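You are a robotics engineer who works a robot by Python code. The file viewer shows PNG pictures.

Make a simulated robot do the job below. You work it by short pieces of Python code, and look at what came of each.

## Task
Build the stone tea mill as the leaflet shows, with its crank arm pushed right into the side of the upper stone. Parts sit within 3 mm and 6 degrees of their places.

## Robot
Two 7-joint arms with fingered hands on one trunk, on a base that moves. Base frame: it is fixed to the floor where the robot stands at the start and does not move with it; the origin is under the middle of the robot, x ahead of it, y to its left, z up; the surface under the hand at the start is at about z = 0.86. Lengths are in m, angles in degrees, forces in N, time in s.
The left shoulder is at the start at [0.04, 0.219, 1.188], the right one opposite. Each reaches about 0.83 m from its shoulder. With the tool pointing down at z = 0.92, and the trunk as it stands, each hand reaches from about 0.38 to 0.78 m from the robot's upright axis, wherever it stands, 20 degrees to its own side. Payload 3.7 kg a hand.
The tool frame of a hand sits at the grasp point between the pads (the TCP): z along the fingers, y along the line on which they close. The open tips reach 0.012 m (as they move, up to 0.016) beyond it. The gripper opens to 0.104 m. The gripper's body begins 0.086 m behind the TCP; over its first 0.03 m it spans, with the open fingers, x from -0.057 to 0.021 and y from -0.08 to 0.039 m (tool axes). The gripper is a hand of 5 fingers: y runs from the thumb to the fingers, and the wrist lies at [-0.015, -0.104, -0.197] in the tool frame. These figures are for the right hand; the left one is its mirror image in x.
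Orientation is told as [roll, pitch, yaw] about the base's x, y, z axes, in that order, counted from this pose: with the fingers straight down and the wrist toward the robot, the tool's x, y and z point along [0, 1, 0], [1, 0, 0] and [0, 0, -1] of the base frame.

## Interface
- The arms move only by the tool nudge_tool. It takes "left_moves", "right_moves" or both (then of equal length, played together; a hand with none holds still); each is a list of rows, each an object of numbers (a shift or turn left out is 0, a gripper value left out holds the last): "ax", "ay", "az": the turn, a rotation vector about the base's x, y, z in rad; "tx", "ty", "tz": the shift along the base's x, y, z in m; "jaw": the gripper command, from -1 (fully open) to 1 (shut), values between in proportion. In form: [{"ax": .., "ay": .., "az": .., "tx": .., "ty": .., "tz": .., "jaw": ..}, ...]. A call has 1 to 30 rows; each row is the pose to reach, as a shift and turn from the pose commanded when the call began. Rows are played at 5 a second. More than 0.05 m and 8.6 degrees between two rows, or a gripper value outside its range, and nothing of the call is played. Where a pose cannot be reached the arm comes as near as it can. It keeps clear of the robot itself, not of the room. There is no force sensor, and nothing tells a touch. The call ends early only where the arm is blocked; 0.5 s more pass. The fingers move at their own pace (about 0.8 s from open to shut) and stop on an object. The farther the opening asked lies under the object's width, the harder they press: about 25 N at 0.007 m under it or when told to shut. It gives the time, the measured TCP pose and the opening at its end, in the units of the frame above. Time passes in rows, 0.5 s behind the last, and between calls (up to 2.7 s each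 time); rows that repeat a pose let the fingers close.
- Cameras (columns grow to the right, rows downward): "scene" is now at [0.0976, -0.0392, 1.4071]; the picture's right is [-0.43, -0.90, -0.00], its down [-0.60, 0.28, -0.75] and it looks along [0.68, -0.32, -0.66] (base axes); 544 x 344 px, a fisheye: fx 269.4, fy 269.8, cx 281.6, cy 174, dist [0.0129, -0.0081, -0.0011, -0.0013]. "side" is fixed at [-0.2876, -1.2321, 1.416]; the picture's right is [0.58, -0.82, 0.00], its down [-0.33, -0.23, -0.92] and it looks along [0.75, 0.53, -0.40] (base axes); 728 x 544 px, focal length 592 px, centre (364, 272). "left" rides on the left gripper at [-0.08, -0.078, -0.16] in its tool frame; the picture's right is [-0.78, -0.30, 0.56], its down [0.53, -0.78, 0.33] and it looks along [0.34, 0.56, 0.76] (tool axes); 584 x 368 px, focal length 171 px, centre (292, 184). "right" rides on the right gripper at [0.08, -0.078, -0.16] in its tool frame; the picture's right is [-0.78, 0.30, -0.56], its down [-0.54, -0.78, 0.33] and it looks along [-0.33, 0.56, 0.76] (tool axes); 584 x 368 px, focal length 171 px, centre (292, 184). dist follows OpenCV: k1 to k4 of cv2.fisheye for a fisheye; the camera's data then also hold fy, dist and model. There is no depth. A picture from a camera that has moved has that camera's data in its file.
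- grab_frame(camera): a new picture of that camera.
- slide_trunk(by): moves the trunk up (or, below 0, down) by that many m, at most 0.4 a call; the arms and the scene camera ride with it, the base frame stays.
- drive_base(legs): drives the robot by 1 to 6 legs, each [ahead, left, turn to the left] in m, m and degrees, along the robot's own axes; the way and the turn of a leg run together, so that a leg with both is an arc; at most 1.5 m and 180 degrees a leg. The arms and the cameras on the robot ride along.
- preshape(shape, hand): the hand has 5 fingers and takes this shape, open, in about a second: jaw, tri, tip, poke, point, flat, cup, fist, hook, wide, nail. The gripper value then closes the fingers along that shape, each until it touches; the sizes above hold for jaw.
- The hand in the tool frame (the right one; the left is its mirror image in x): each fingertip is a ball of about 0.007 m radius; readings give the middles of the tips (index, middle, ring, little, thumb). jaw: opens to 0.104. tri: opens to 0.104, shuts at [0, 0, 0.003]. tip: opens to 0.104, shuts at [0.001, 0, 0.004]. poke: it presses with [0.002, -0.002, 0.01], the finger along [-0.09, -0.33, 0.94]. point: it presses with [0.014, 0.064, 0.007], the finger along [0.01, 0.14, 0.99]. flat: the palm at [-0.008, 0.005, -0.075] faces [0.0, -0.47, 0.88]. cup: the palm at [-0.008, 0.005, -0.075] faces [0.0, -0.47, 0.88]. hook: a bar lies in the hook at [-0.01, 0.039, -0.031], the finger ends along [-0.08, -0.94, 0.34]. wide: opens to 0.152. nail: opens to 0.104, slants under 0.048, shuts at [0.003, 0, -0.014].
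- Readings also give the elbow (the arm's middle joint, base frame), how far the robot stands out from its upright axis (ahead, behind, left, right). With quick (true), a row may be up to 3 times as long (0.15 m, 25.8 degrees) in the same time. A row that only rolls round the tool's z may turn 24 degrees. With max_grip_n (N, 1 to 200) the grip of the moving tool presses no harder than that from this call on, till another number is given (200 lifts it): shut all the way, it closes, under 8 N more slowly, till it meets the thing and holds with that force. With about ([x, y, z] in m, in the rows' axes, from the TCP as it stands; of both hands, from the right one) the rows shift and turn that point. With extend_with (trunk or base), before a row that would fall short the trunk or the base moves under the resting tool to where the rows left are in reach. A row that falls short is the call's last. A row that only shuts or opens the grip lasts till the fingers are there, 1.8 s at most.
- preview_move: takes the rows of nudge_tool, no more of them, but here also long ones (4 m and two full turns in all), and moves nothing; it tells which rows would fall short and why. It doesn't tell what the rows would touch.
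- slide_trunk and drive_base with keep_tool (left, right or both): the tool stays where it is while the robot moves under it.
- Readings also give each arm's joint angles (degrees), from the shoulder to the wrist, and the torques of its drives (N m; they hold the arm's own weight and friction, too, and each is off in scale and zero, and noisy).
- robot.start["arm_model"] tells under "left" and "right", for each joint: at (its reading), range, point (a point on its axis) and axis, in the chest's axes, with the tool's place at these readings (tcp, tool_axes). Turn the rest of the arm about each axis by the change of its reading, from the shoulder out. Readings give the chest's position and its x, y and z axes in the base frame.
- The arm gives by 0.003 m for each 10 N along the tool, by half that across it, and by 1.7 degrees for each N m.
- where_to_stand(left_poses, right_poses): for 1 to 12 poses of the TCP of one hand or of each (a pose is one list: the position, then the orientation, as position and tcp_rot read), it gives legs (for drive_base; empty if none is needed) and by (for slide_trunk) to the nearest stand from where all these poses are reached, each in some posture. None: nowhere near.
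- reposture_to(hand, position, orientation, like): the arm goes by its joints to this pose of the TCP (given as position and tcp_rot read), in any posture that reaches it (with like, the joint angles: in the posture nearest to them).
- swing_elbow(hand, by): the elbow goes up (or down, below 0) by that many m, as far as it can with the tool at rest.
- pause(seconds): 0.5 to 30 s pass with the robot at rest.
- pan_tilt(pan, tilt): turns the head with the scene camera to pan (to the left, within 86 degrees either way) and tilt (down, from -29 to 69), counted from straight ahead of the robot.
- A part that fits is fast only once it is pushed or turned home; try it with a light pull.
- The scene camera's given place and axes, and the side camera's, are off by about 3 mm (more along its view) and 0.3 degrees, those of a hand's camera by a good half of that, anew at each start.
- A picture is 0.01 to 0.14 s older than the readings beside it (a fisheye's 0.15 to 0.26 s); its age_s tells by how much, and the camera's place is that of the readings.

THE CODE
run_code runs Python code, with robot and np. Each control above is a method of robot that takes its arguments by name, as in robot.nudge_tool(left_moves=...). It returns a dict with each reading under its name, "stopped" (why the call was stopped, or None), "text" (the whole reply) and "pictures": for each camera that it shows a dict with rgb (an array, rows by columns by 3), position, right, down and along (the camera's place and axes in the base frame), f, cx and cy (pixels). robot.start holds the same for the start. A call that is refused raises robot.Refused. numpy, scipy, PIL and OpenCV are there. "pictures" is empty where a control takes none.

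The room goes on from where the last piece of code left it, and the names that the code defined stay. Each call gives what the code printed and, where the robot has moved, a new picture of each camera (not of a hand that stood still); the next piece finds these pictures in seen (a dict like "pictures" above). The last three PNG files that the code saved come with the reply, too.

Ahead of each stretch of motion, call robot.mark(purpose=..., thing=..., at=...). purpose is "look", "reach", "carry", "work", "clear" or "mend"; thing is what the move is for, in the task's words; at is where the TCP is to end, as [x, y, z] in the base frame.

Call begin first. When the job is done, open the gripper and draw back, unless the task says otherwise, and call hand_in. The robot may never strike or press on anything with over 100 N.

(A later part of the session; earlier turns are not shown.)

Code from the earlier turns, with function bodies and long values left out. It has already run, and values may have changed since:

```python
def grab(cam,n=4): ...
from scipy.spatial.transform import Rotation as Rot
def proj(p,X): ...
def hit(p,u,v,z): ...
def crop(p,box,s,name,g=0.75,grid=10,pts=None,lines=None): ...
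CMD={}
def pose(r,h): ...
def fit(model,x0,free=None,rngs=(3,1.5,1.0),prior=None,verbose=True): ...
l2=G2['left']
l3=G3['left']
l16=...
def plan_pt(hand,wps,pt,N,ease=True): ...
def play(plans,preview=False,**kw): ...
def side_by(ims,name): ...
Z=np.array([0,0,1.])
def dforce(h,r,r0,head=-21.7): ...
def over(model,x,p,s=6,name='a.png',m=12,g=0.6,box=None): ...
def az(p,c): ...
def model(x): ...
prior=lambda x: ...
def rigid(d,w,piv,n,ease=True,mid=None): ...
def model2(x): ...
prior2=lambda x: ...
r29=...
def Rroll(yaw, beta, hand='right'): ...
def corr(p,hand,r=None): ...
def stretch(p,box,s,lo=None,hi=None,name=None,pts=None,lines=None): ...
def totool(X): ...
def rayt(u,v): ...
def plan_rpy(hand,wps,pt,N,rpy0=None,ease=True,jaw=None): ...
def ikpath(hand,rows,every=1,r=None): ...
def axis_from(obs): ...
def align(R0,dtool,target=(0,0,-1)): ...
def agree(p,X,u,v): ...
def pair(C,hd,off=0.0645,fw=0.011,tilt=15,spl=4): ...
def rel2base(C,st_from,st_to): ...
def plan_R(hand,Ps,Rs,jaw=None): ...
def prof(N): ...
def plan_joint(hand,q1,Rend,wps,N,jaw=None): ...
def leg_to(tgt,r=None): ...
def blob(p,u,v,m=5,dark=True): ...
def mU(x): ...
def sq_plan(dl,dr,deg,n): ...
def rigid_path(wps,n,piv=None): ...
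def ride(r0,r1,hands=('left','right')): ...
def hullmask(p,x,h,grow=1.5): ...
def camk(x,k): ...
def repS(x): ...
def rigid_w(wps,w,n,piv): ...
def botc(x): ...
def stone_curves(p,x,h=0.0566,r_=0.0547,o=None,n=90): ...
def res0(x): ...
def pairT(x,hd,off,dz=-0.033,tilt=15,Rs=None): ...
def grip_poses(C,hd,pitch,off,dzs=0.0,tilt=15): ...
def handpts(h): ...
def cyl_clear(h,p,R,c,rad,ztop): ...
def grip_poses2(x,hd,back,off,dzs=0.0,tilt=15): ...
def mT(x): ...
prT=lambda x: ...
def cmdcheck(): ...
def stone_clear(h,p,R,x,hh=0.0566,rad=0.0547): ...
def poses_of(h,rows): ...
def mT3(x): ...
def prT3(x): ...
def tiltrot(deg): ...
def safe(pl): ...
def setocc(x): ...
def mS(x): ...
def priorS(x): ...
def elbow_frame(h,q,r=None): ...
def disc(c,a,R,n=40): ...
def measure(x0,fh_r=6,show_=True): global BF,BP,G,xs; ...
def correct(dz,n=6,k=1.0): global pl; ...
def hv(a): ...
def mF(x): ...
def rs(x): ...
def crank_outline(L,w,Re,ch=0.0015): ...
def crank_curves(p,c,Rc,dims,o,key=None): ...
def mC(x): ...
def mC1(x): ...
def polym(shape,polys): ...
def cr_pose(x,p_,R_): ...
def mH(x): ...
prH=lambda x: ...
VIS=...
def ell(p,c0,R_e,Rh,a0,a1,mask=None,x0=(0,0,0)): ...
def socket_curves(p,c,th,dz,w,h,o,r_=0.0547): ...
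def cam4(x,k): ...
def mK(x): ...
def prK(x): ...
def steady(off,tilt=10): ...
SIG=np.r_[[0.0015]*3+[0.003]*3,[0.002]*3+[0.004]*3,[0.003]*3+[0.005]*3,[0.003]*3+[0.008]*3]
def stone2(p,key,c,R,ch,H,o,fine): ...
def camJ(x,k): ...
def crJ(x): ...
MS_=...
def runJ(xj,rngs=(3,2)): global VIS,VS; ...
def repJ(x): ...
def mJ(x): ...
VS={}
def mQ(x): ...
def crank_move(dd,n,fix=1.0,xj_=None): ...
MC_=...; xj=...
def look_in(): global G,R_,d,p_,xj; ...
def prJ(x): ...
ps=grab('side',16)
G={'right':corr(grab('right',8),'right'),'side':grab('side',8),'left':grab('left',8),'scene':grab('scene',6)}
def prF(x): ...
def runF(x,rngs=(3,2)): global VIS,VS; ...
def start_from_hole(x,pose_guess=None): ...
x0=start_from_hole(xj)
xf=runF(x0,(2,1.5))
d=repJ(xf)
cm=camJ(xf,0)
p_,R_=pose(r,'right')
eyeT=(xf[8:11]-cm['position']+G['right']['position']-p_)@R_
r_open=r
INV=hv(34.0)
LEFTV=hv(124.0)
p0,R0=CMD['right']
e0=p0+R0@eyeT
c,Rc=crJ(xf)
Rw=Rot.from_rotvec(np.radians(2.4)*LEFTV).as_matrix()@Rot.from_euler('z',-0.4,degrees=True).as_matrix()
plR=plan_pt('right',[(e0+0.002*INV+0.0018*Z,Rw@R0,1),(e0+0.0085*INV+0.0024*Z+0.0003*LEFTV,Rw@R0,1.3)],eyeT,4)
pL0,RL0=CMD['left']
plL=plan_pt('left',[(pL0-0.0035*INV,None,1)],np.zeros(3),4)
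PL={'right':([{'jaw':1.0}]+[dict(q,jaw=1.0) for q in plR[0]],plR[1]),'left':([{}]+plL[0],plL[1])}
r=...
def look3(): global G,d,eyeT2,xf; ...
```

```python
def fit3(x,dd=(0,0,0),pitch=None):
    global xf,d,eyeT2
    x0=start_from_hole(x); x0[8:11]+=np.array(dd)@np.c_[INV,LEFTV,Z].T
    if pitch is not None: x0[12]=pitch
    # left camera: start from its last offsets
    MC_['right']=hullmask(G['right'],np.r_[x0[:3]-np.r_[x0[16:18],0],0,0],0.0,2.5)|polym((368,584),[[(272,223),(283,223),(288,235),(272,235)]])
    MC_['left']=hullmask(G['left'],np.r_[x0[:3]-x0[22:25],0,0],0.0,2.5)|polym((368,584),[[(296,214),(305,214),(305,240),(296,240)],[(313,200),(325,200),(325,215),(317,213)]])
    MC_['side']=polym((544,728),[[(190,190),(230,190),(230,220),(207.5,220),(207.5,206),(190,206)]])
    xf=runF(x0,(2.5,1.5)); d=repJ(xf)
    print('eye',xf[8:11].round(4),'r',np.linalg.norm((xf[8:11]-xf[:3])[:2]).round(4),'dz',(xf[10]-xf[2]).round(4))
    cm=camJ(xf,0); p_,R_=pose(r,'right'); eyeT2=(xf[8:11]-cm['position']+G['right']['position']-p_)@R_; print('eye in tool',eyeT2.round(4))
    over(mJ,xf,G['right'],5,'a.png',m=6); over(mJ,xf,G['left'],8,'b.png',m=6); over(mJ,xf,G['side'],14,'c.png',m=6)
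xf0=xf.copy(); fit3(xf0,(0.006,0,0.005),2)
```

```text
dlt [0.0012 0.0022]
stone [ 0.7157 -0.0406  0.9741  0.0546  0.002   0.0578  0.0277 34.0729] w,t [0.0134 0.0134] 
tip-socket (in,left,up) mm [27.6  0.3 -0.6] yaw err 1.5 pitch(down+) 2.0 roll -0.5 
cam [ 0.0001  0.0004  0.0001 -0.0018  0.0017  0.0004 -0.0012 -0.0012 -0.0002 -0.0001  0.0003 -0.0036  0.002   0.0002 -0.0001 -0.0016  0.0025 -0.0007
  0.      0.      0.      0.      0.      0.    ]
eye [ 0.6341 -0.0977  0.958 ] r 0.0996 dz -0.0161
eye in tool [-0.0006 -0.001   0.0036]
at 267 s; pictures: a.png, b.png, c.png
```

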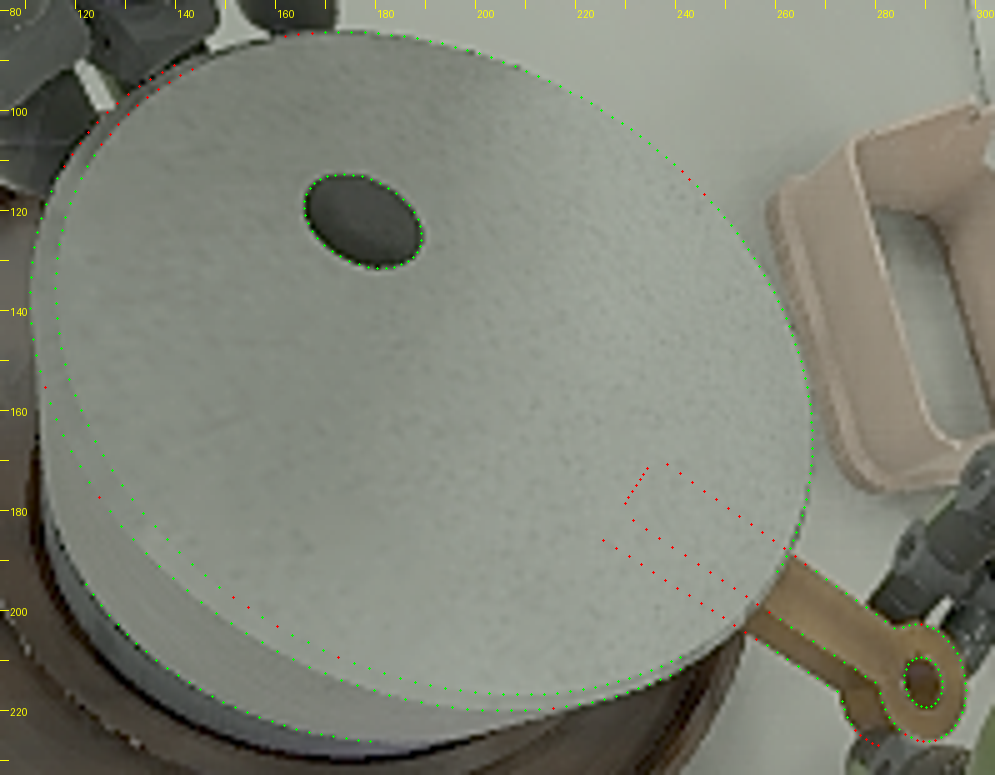

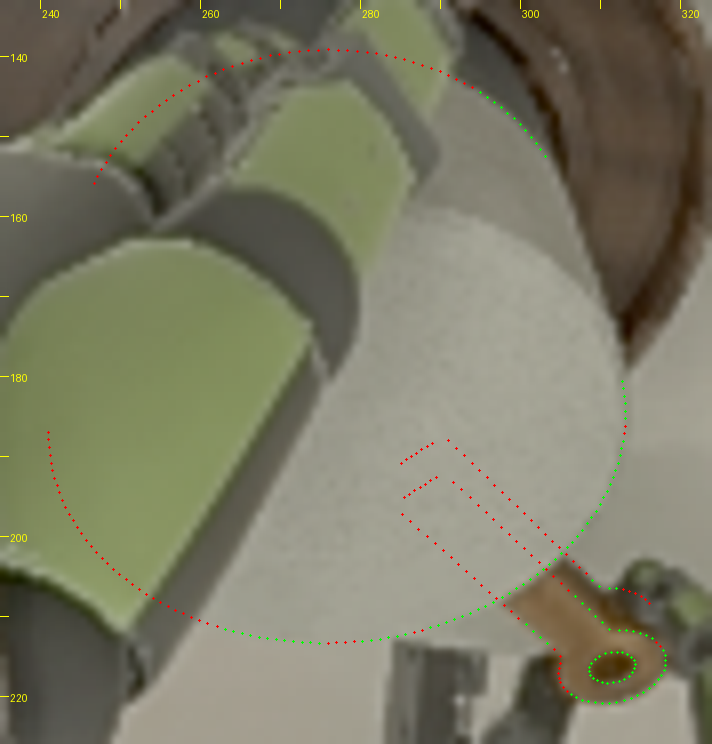

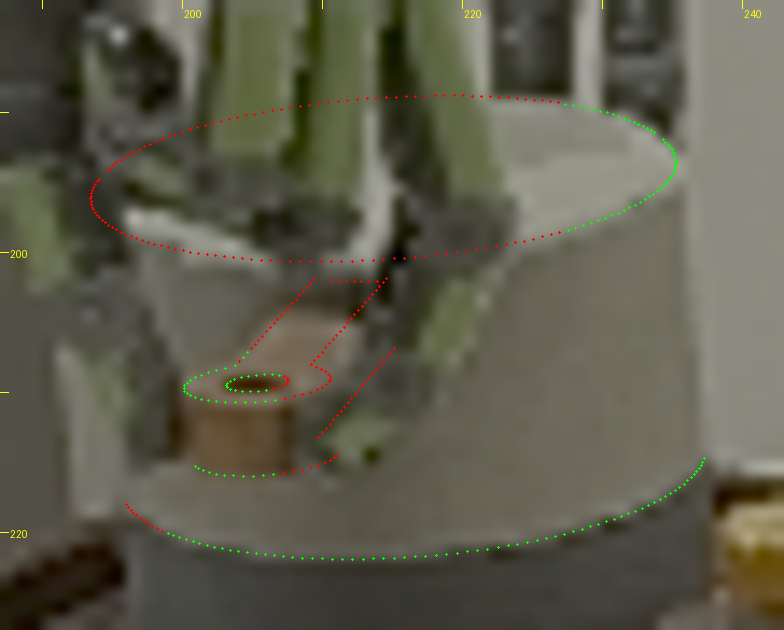

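```python
def push(dR,dL,n=3,Rw=np.eye(3)):
    global r
    p0,R0=CMD['right']; e0=p0+R0@eyeT2; D=np.c_[INV,LEFTV,Z]@np.array(dR); Dl=np.c_[INV,LEFTV,Z]@(np.array(dR)*[0.25,1,1])
    plR=plan_pt('right',[(e0+Dl,Rw@R0,1),(e0+D,Rw@R0,1.5)],eyeT2,n)
    PL={'right':plR}
    if dL: PL['left']=plan_pt('left',[(CMD['left'][0]-dL*INV,None,1)],np.zeros(3),n)
    if safe(PL): r=play(PL)
    print(r['right_fingertips'],r['left_fingertips'])
    print(dforce('right',r,r_open),dforce('left',r,r_open))
push((0.0045,0.0012,-0.0016),0.004)
look3(); xf1=xf.copy(); fit3(xf1,(0.002,0.001,-0.0015),0.5)
```

```text
right max step 0.002 0.0
left max step 0.001 0.0
every row is in reach | mismatch 0.0012
right err [-0.9 -1.8  1. ] [ -9.35   1.07 -54.41]
left err [1.6 1.3 0.3] [-43.84 -32.05 -10.78]
t 267.8 stopped None base [0.2177, -0.0016, -20.8] chest [0.2215, -0.0, 1.2016]
right [0.6389, -0.0947, 0.9599] [-9.8, -1.3, -55.0] gap 0.018 q [89.8, -8.4, -98.3, 87.0, 65.2, -112.4, 123.2] el [0.493, -0.2689, 1.1995] tq [14.65, 0.81, 6.76, -0.55, -1.53, 0.62, 0.36]
left [0.7362, -0.0585, 1.0424] [-0.5, 71.2, 37.2] gap 0.0003 q [77.2, 34.9, -64.5, 67.0, -72.2, 101.8, -86.3] el [0.64, 0.2505, 1.1517] tq [10.92, -0.69, 3.48, 2.13, 2.47, 0.11, -0.09]
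[[0.0085, 0.0156, 0.0032], [-0.0106, 0.0126, 0.004], [-0.0247, -0.0037, -0.0649], [-0.0376, -0.0056, -0.0698], [-0.0009, -0.0178, 0.0024]] [[-0.0106, 0.0959, -0.0255], [0.01, 0.1067, -0.0196], [0.0331, 0.0981, -0.0249], [0.0549, 0.0755, -0.0358], [-0.0406, 0.057, -0.0465]]
(array([-3.9, -4.7, -0.4]), array([ 0.04,  0.06,  0.4 , -0.49, -0.06,  0.13,  0.59])) (array([ 4.6,  5.7, -0.4]), array([ 0.58, -0.55, -0.28, -0.09, -0.03, -0.  ,  0.09]))
dlt [-0.0002 -0.0006]
stone [ 0.7162 -0.0419  0.9732  0.0546  0.002   0.0572  0.0279 34.126 ] w,t [0.0134 0.0134] 
tip-socket (in,left,up) mm [32.2 -0.2 -0.7] yaw err -0.3 pitch(down+) 1.7 roll -0.3 
cam [ 0.0001  0.0003 -0.0003 -0.0027  0.0003  0.0001 -0.0009 -0.0015  0.0005 -0.0005  0.0004 -0.0006  0.0046  0.0004  0.0001  0.0001  0.0057 -0.0011
  0.      0.      0.      0.      0.      0.    ]
eye [ 0.6373 -0.0951  0.9567] r 0.0951 dz -0.0165
eye in tool [-0.0007  0.0007  0.0033]
at 268 s; pictures: scene, right, side, a.png, b.png, c.png
```

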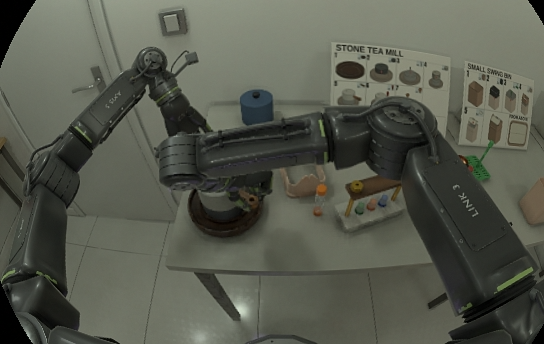

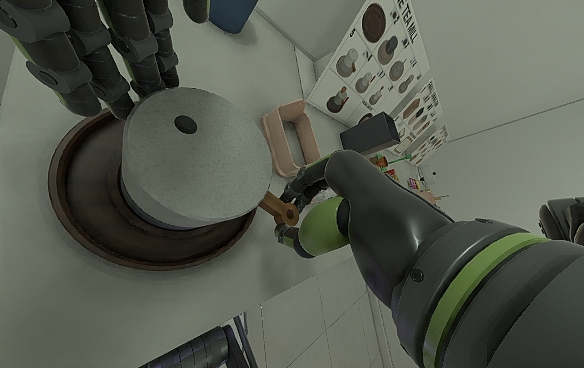

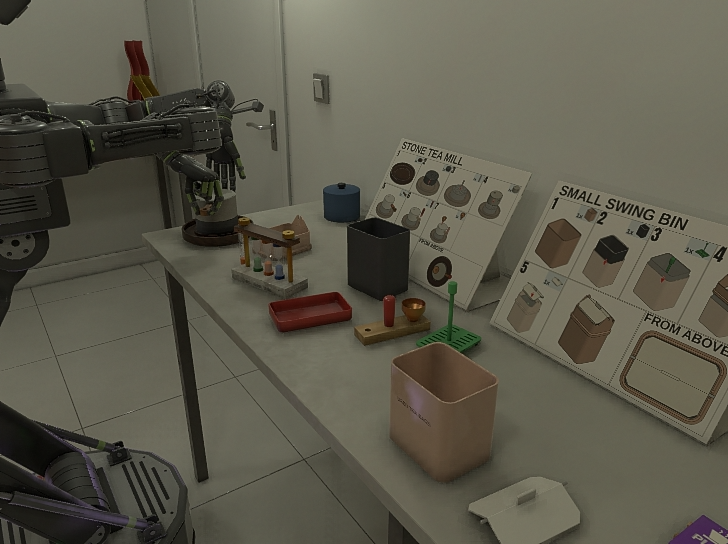

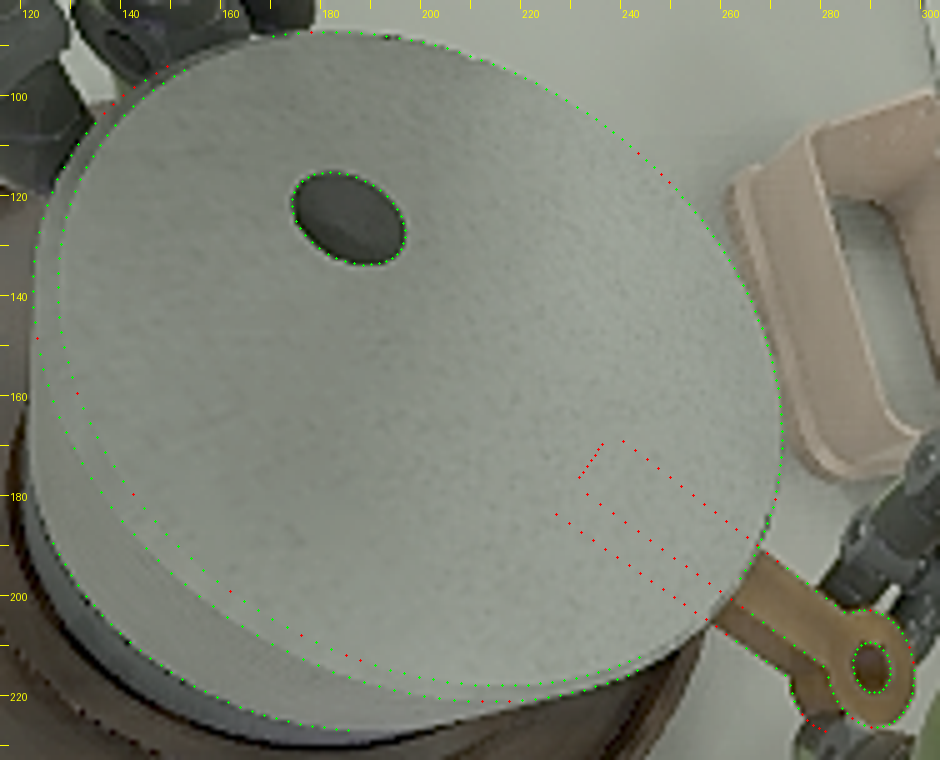

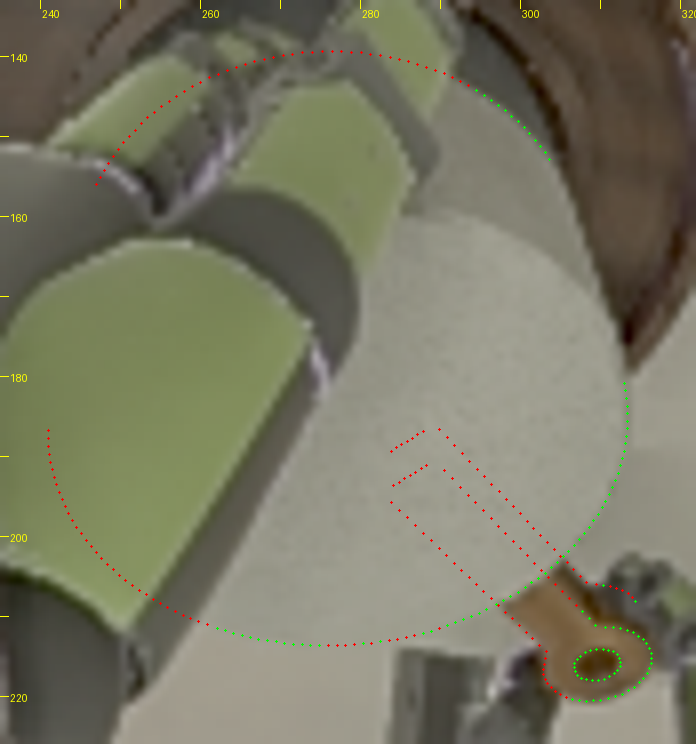

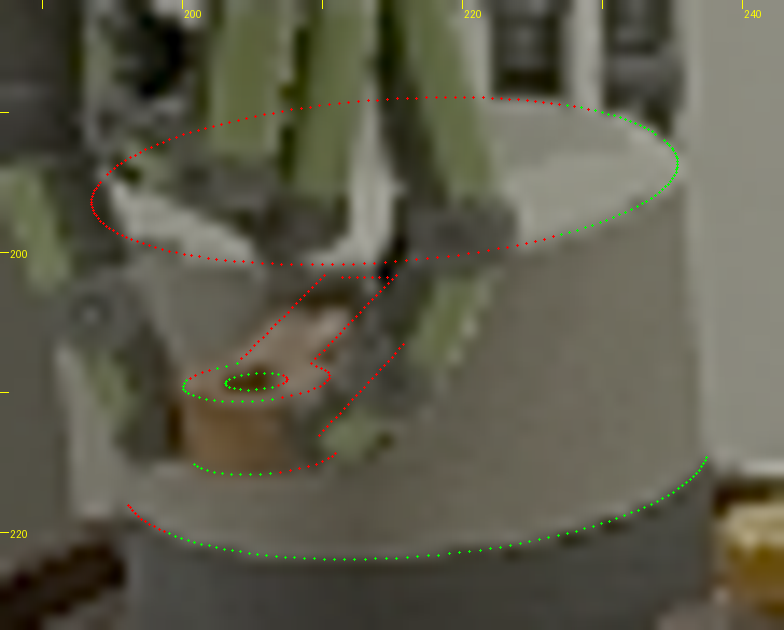

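```python
r_p1=r
push((0.005,0.0,-0.001),0.003)
look3(); xf2=xf.copy(); fit3(xf2,(0.002,0.0,-0.001),0.5)
```

```text
right max step 0.002 0.0
left max step 0.001 0.0
every row is in reach | mismatch 0.0013
right err [-3.3 -2.5 -1. ] [ -9.44   1.13 -54.61]
left err [1.5 3.2 0.5] [-43.78 -31.99 -11.23]
t 268.9 stopped None base [0.2177, -0.0017, -20.8] chest [0.2217, -0.0006, 1.2011]
right [0.6407, -0.0926, 0.9569] [-9.9, -1.3, -55.2] gap 0.0181 q [89.6, -9.2, -98.5, 85.2, 65.0, -112.2, 122.4] el [0.4907, -0.266, 1.196] tq [15.51, -0.71, 7.65, -0.77, -2.16, 1.61, 0.5]
left [0.7336, -0.0583, 1.0426] [-0.3, 71.0, 37.0] gap 0.0003 q [77.3, 35.0, -64.5, 67.7, -72.2, 101.8, -85.8] el [0.64, 0.2505, 1.1517] tq [10.31, -0.96, 3.08, 2.6, 2.69, 0.05, -0.06]
[[0.0077, 0.015, 0.0038], [-0.0092, 0.014, 0.0031], [-0.0247, -0.0037, -0.0649], [-0.0376, -0.0056, -0.0698], [-0.002, -0.0159, 0.0018]] [[-0.0106, 0.0959, -0.0255], [0.0109, 0.1098, -0.0246], [0.0327, 0.1013, -0.028], [0.0549, 0.0755, -0.0358], [-0.0406, 0.057, -0.0465]]
(array([-6.1, -8.6, -0.7]), array([ 0.2 , -0.12,  0.56, -0.9 , -0.08,  0.22,  0.99])) (array([5.2, 6.8, 0.6]), array([ 0.67, -0.23, -0.4 ,  0.18, -0.03, -0.03,  0.12]))
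dlt [0.0019 0.0014]
stone [ 0.7182 -0.0406  0.974   0.0546  0.002   0.0574  0.0278 34.5569] w,t [0.0134 0.0135] 
tip-socket (in,left,up) mm [32.2  0.1 -0.6] yaw err 0.0 pitch(down+) 0.4 roll -0.2 
cam [ 0.0001  0.0004 -0.0001 -0.0019  0.0004 -0.0001 -0.0018 -0.0038  0.0003 -0.0002  0.0007 -0.0045  0.0046  0.0002 -0.0004 -0.003   0.0011  0.0005
  0.      0.      0.      0.      0.      0.    ]
eye [ 0.6399 -0.0945  0.9559] r 0.0951 dz -0.0181
eye in tool [0.0002 0.0023 0.0014]
at 269 s; pictures: scene, right, side, a.png, b.png, c.png
```

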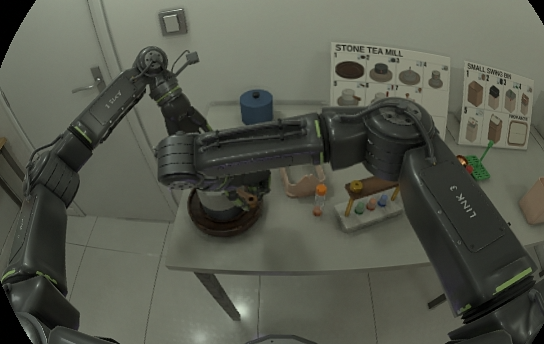

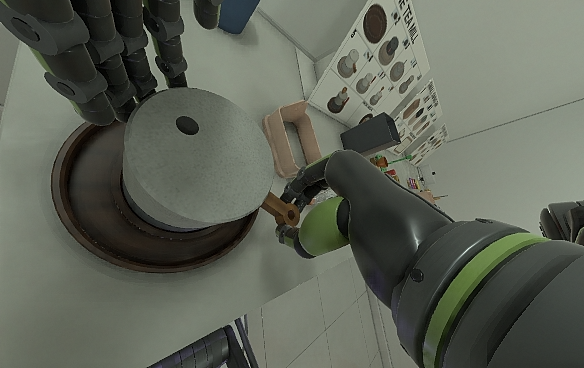

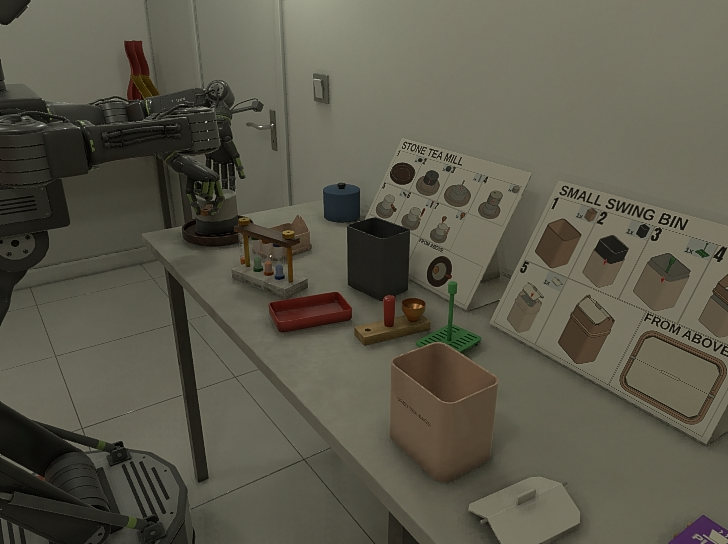

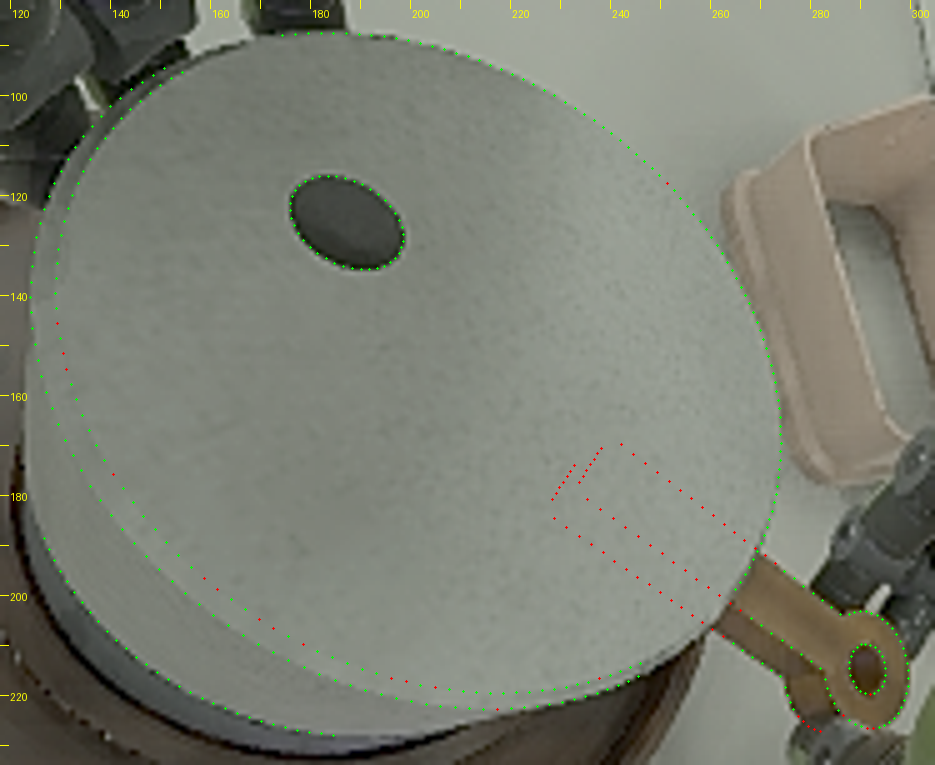

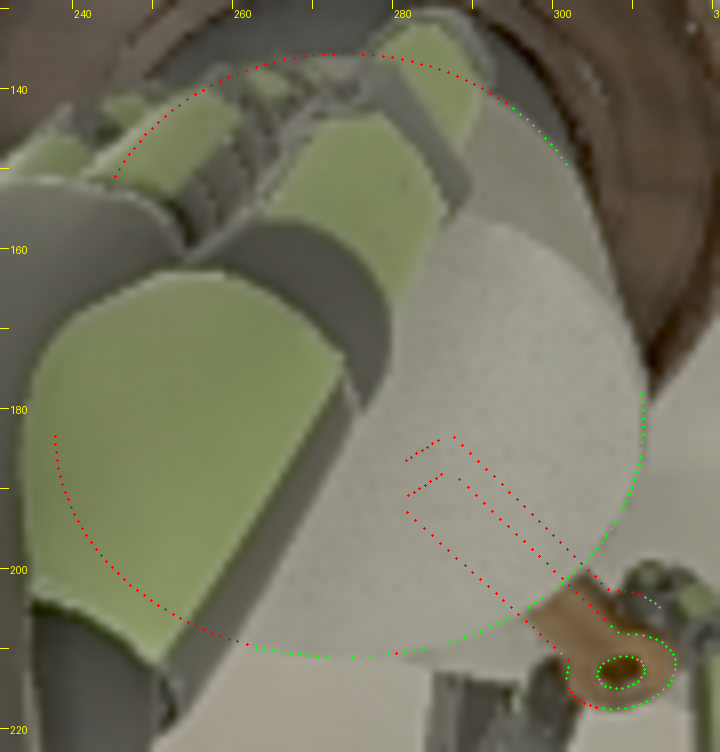

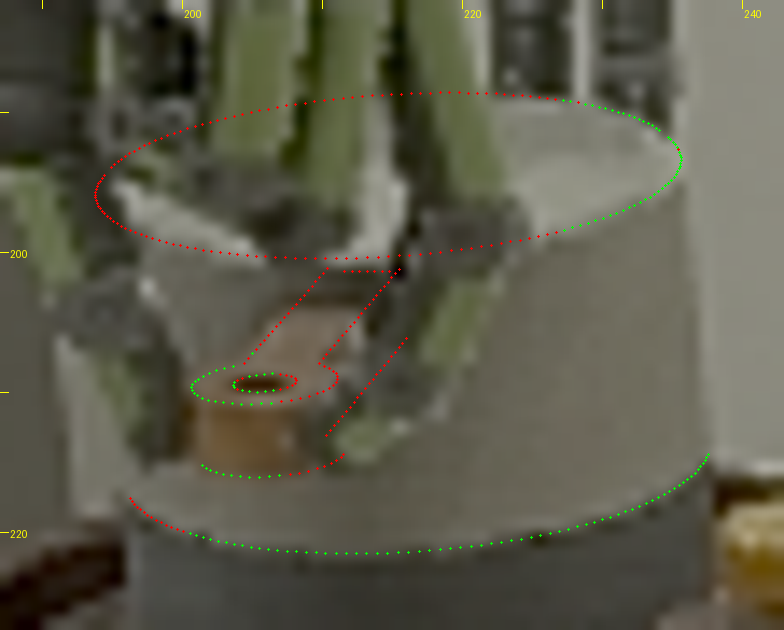

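```python
from scipy.optimize import least_squares
def leaf_model(p,x):
    # x: centre(3), normal az, tilt, scale ratio stone, handle radial, handle ang, handle radius ; tray radius fixed in leaflet units x[3]
    n=np.array([np.cos(x[4])*np.cos(x[5]),np.sin(x[4])*np.cos(x[5]),np.sin(x[5])]); e1=np.cross(Z,n); e1/=np.linalg.norm(e1); e2=np.cross(n,e1)
    a=np.radians(np.arange(0,360,2.0))[:,None]; U=np.cos(a)*e1+np.sin(a)*e2
    hc=x[:3]+x[3]*x[7]*(np.cos(x[8])*e1+np.sin(x[8])*e2)
    return x[:3]+x[3]*U, x[:3]+x[3]*x[6]*U, hc+x[3]*x[9]*U
T=np.array([(0,30),(100,78),(200,125),(300,183),(400,258),(470,328),(585,485),(608,545),(614,600),(600,680),(560,738),(480,795),(380,833),(280,850),(180,853),(80,845),(0,836)])/9+[0,20]
S=np.array([(0,232),(100,268),(200,320),(280,378),(345,455),(372,520),(368,580),(340,635),(280,672),(200,690),(100,688),(0,676)])/9+[0,20]
Hh=np.array([(478,385),(492,362),(520,355),(560,364),(600,392),(622,430),(612,456),(580,467),(535,458),(497,430),(480,405)])/9+[0,20]
T2=np.array([(540,142),(640,168),(720,250),(765,380),(768,450),(750,570),(660,730),(560,825),(420,886),(330,870),(230,810),(180,720),(165,600),(178,470),(240,330),(330,230),(430,165)])/24+[420,250]
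def dist(P,U):
    from scipy.spatial import cKDTree
    d_,i=cKDTree(U).query(P); a=U[(i-1)%len(U)]; b=U[(i+1)%len(U)]; t=(b-a)/np.linalg.norm(b-a,axis=1)[:,None]; v=P-U[i]; return v[:,0]*t[:,1]-v[:,1]*t[:,0]
def res(x):
    A,B,C=leaf_model(r29,x); return np.r_[dist(T,proj(r29,A)),dist(S,proj(r29,B)),dist(Hh,proj(r29,C)),0.5*dist(T2,proj(ps,A+x[10:13])),x[10:13]/0.005*0.3]
best=None
for az in (150,165,180):
  for X0 in ([0.77,-0.68,0.90],[0.75,-0.69,0.91]):
    f=least_squares(res,np.r_[X0,0.036,np.radians(az),np.radians(30),0.57,1.03,0,0.12,0,0,0],loss='soft_l1',f_scale=0.3)
    if best is None or f.cost<best.cost: best=f
x=best.x; print(best.cost,x.round(4),np.degrees(x[4:6]),'stone',x[6]*0.094,'handle r',x[7]*0.094,'handle radius',x[9]*0.094, np.abs(best.fun).max())
crop(r29,(0,20,100,130),9,'a.png',g=0.7,lines=leaf_model(r29,x))
```

```text
0.764674049095314 [ 0.76   -0.6929  0.9068  0.0341  2.8172  0.5258  0.5551  1.0154 -0.0255  0.1394 -0.0026  0.0038 -0.0003] [161.4132  30.1256] stone 0.05217801105979982 handle r 0.09544712560804867 handle radius 0.013106298283098682 0.6521095631517752
at 269 s; pictures: a.png
```

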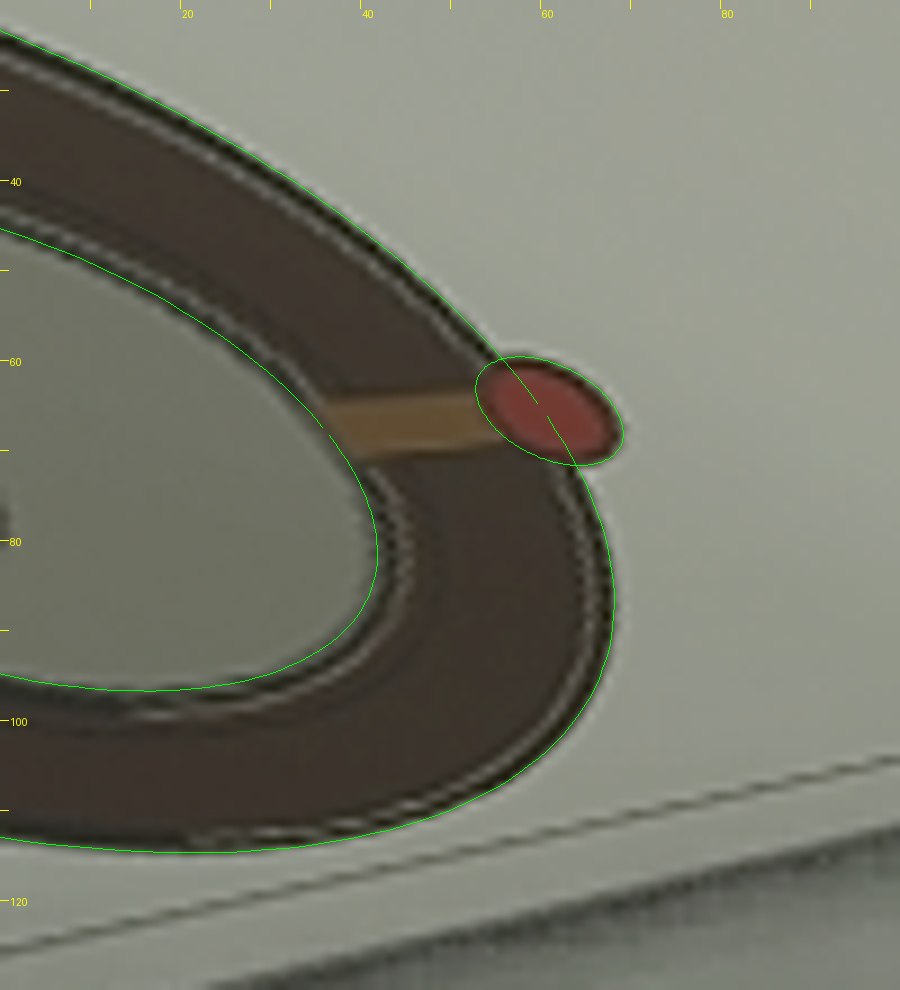

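```python
r_p2=r
robot.mark(purpose='work',thing='check the crank arm with a light pull',at=[float(v) for v in CMD['right'][0]-0.009*INV])
p0,R0=CMD['right']; pL0=CMD['left'][0]
PL={'right':plan_pt('right',[(p0-0.009*INV,None,1)],np.zeros(3),4),'left':plan_pt('left',[(pL0+0.014*INV,None,1)],np.zeros(3),4)}
if safe(PL): r=play(PL)
print(r['right_fingertips'],r['left_fingertips'])
print(dforce('right',r,r_open),dforce('left',r,r_open))
look3(); xf3=xf.copy(); xf3[22:28]=0; xf3[22:25]=[-0.001,-0.0015,0]; fit3(xf3,(0.0,0.0,0),0.5)
```

```text
right max step 0.002 0.0
left max step 0.004 0.0
every row is in reach | mismatch 0.0018
right err [ 0.6 -0.5 -0.1] [ -9.29   3.54 -54.86]
left err [0.4 1.1 0.3] [-45.9  -31.    -8.44]
t 270.3 stopped None base [0.2178, -0.0016, -20.8] chest [0.2215, -0.0004, 1.2015]
right [0.6371, -0.0956, 0.9578] [-9.5, -1.1, -54.9] gap 0.0184 q [89.5, -7.9, -98.3, 87.8, 64.7, -112.3, 123.4] el [0.4908, -0.2731, 1.1965] tq [13.88, 2.89, 5.24, -0.57, -0.52, -0.8, 0.09]
left [0.7441, -0.0525, 1.0424] [-0.3, 72.1, 37.3] gap 0.0003 q [77.5, 34.6, -64.5, 64.3, -71.9, 102.8, -88.3] el [0.6392, 0.2477, 1.1551] tq [10.93, 0.89, 3.71, 0.56, 0.94, -0.01, -0.06]
[[0.0092, 0.0149, 0.0032], [-0.0092, 0.014, 0.0025], [-0.0247, -0.0037, -0.0649], [-0.0376, -0.0056, -0.0698], [0.0003, -0.0164, 0.0021]] [[-0.0106, 0.0959, -0.0255], [0.0116, 0.1041, -0.017], [0.0318, 0.0943, -0.0207], [0.0549, 0.0755, -0.0358], [-0.0406, 0.057, -0.0465]]
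(array([-0.9,  1.1,  0.3]), array([ 0.24,  0.06,  0.12, -0.19,  0.07, -0.  , -0.06])) (array([0.9, 1.6, 0.6]), array([ 0.05, -1.29,  0.26, -0.37, -0.09,  0.02,  0.16]))
dlt [-0.0017  0.0014]
stone [ 0.717  -0.0395  0.9737  0.0543  0.002   0.0576  0.0277 34.5665] w,t [0.0134 0.0134] 
tip-socket (in,left,up) mm [30.4 -0.3  0.2] yaw err -0.7 pitch(down+) -0.3 roll -0.2 
cam [ 0.0002  0.0003 -0.0002 -0.0015  0.0012 -0.0001 -0.0032 -0.0009  0.0004  0.0003  0.002  -0.001   0.0018  0.0003  0.0001 -0.0031  0.0013  0.
  0.      0.      0.      0.      0.      0.    ]
eye [ 0.6369 -0.0939  0.9555] r 0.0969 dz -0.0182
eye in tool [-0.0004 -0.0015  0.002 ]
at 270 s; pictures: scene, right, left, side, a.png, b.png, c.png
```

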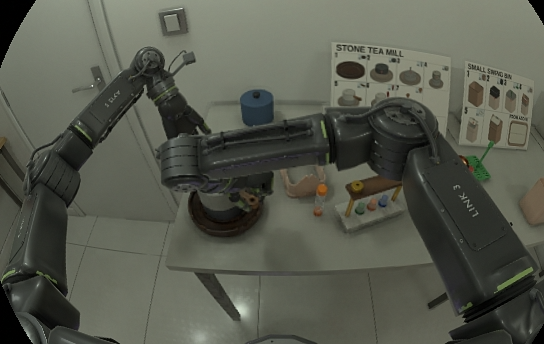

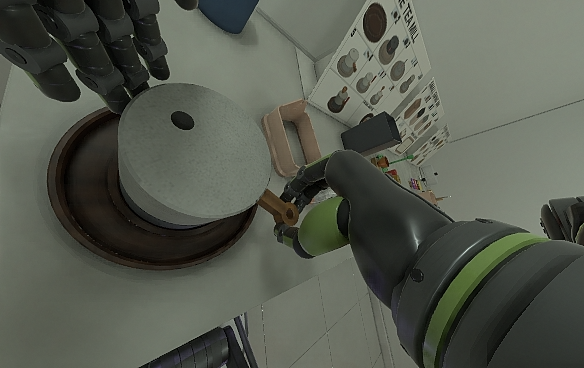

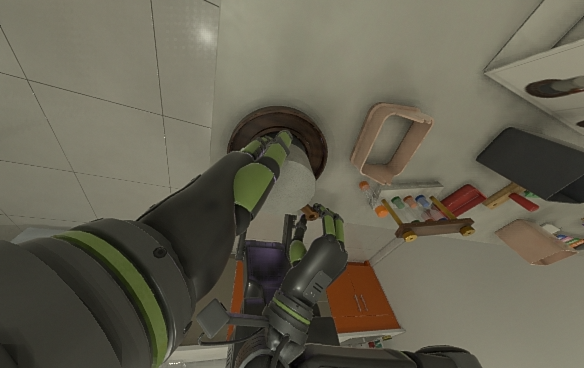

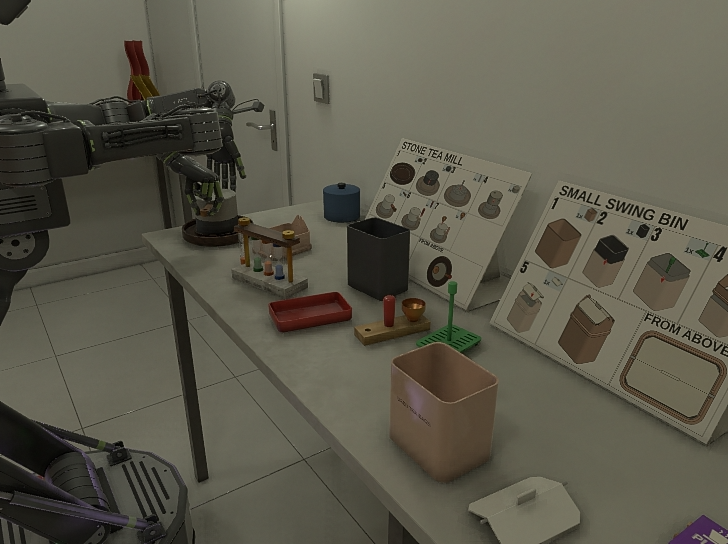

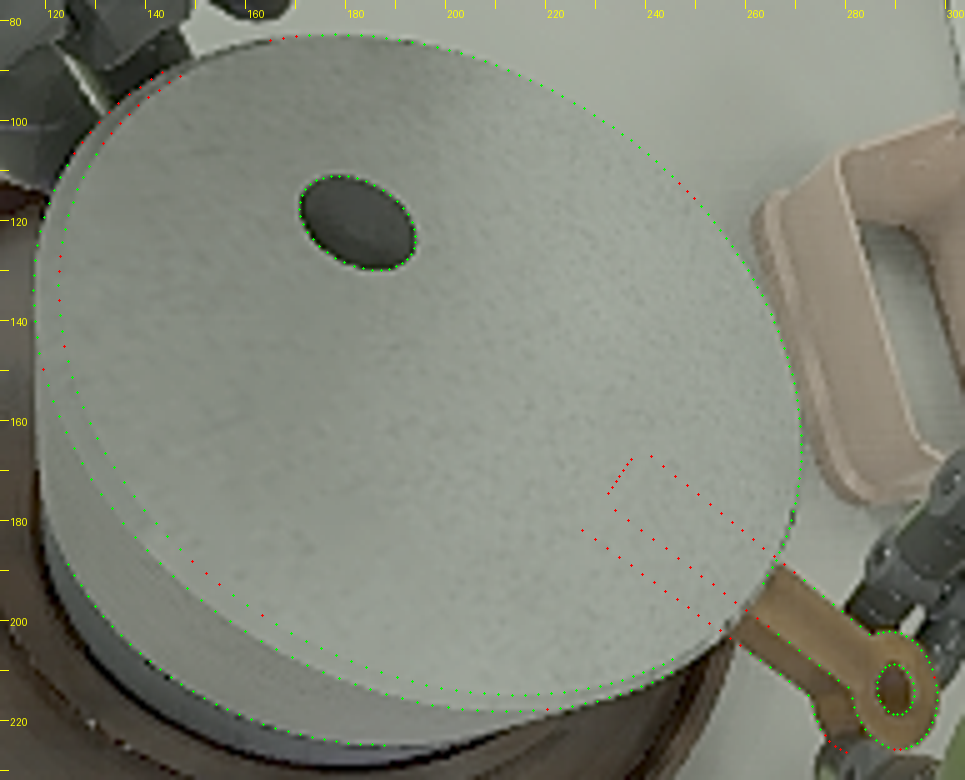

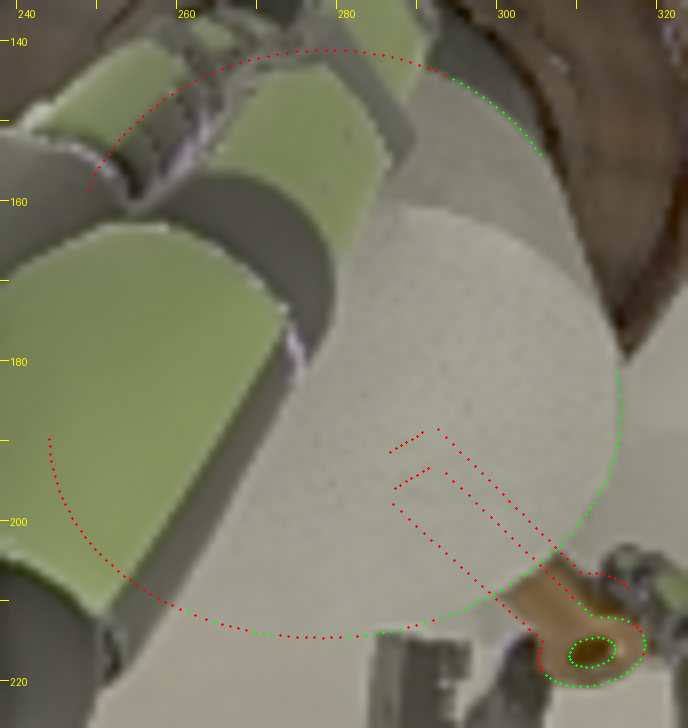

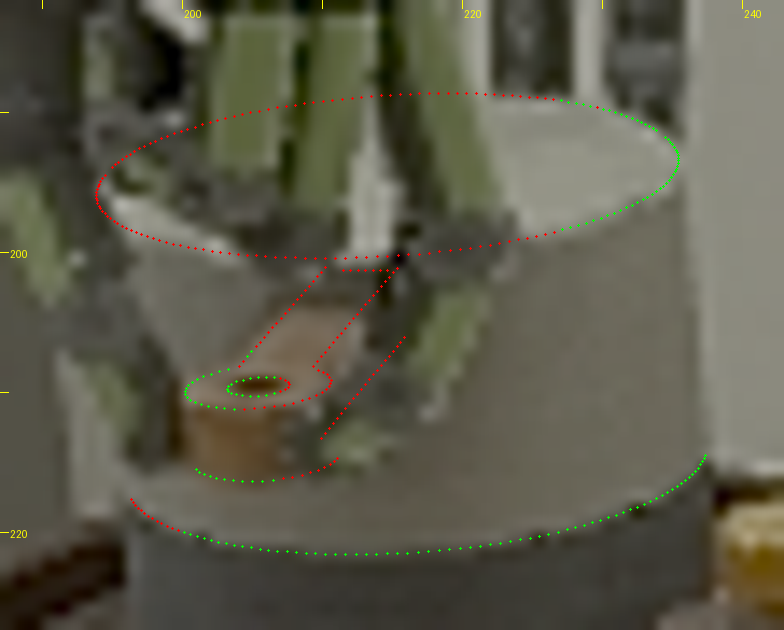

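```python
crop(l16,(225,60,305,165),11,'a.png',g=0.9)
crop(ps,(485,175,728,440),4.2,'b.png',g=0.8,grid=20)
side_by([crop(l2,(200,0,480,200),3.4,None,g=0.9,grid=20),crop(l3,(200,0,480,200),3.4,None,g=0.9,grid=20)],'c.png')
```

```text
at 270 s; pictures: a.png, b.png, c.png
```

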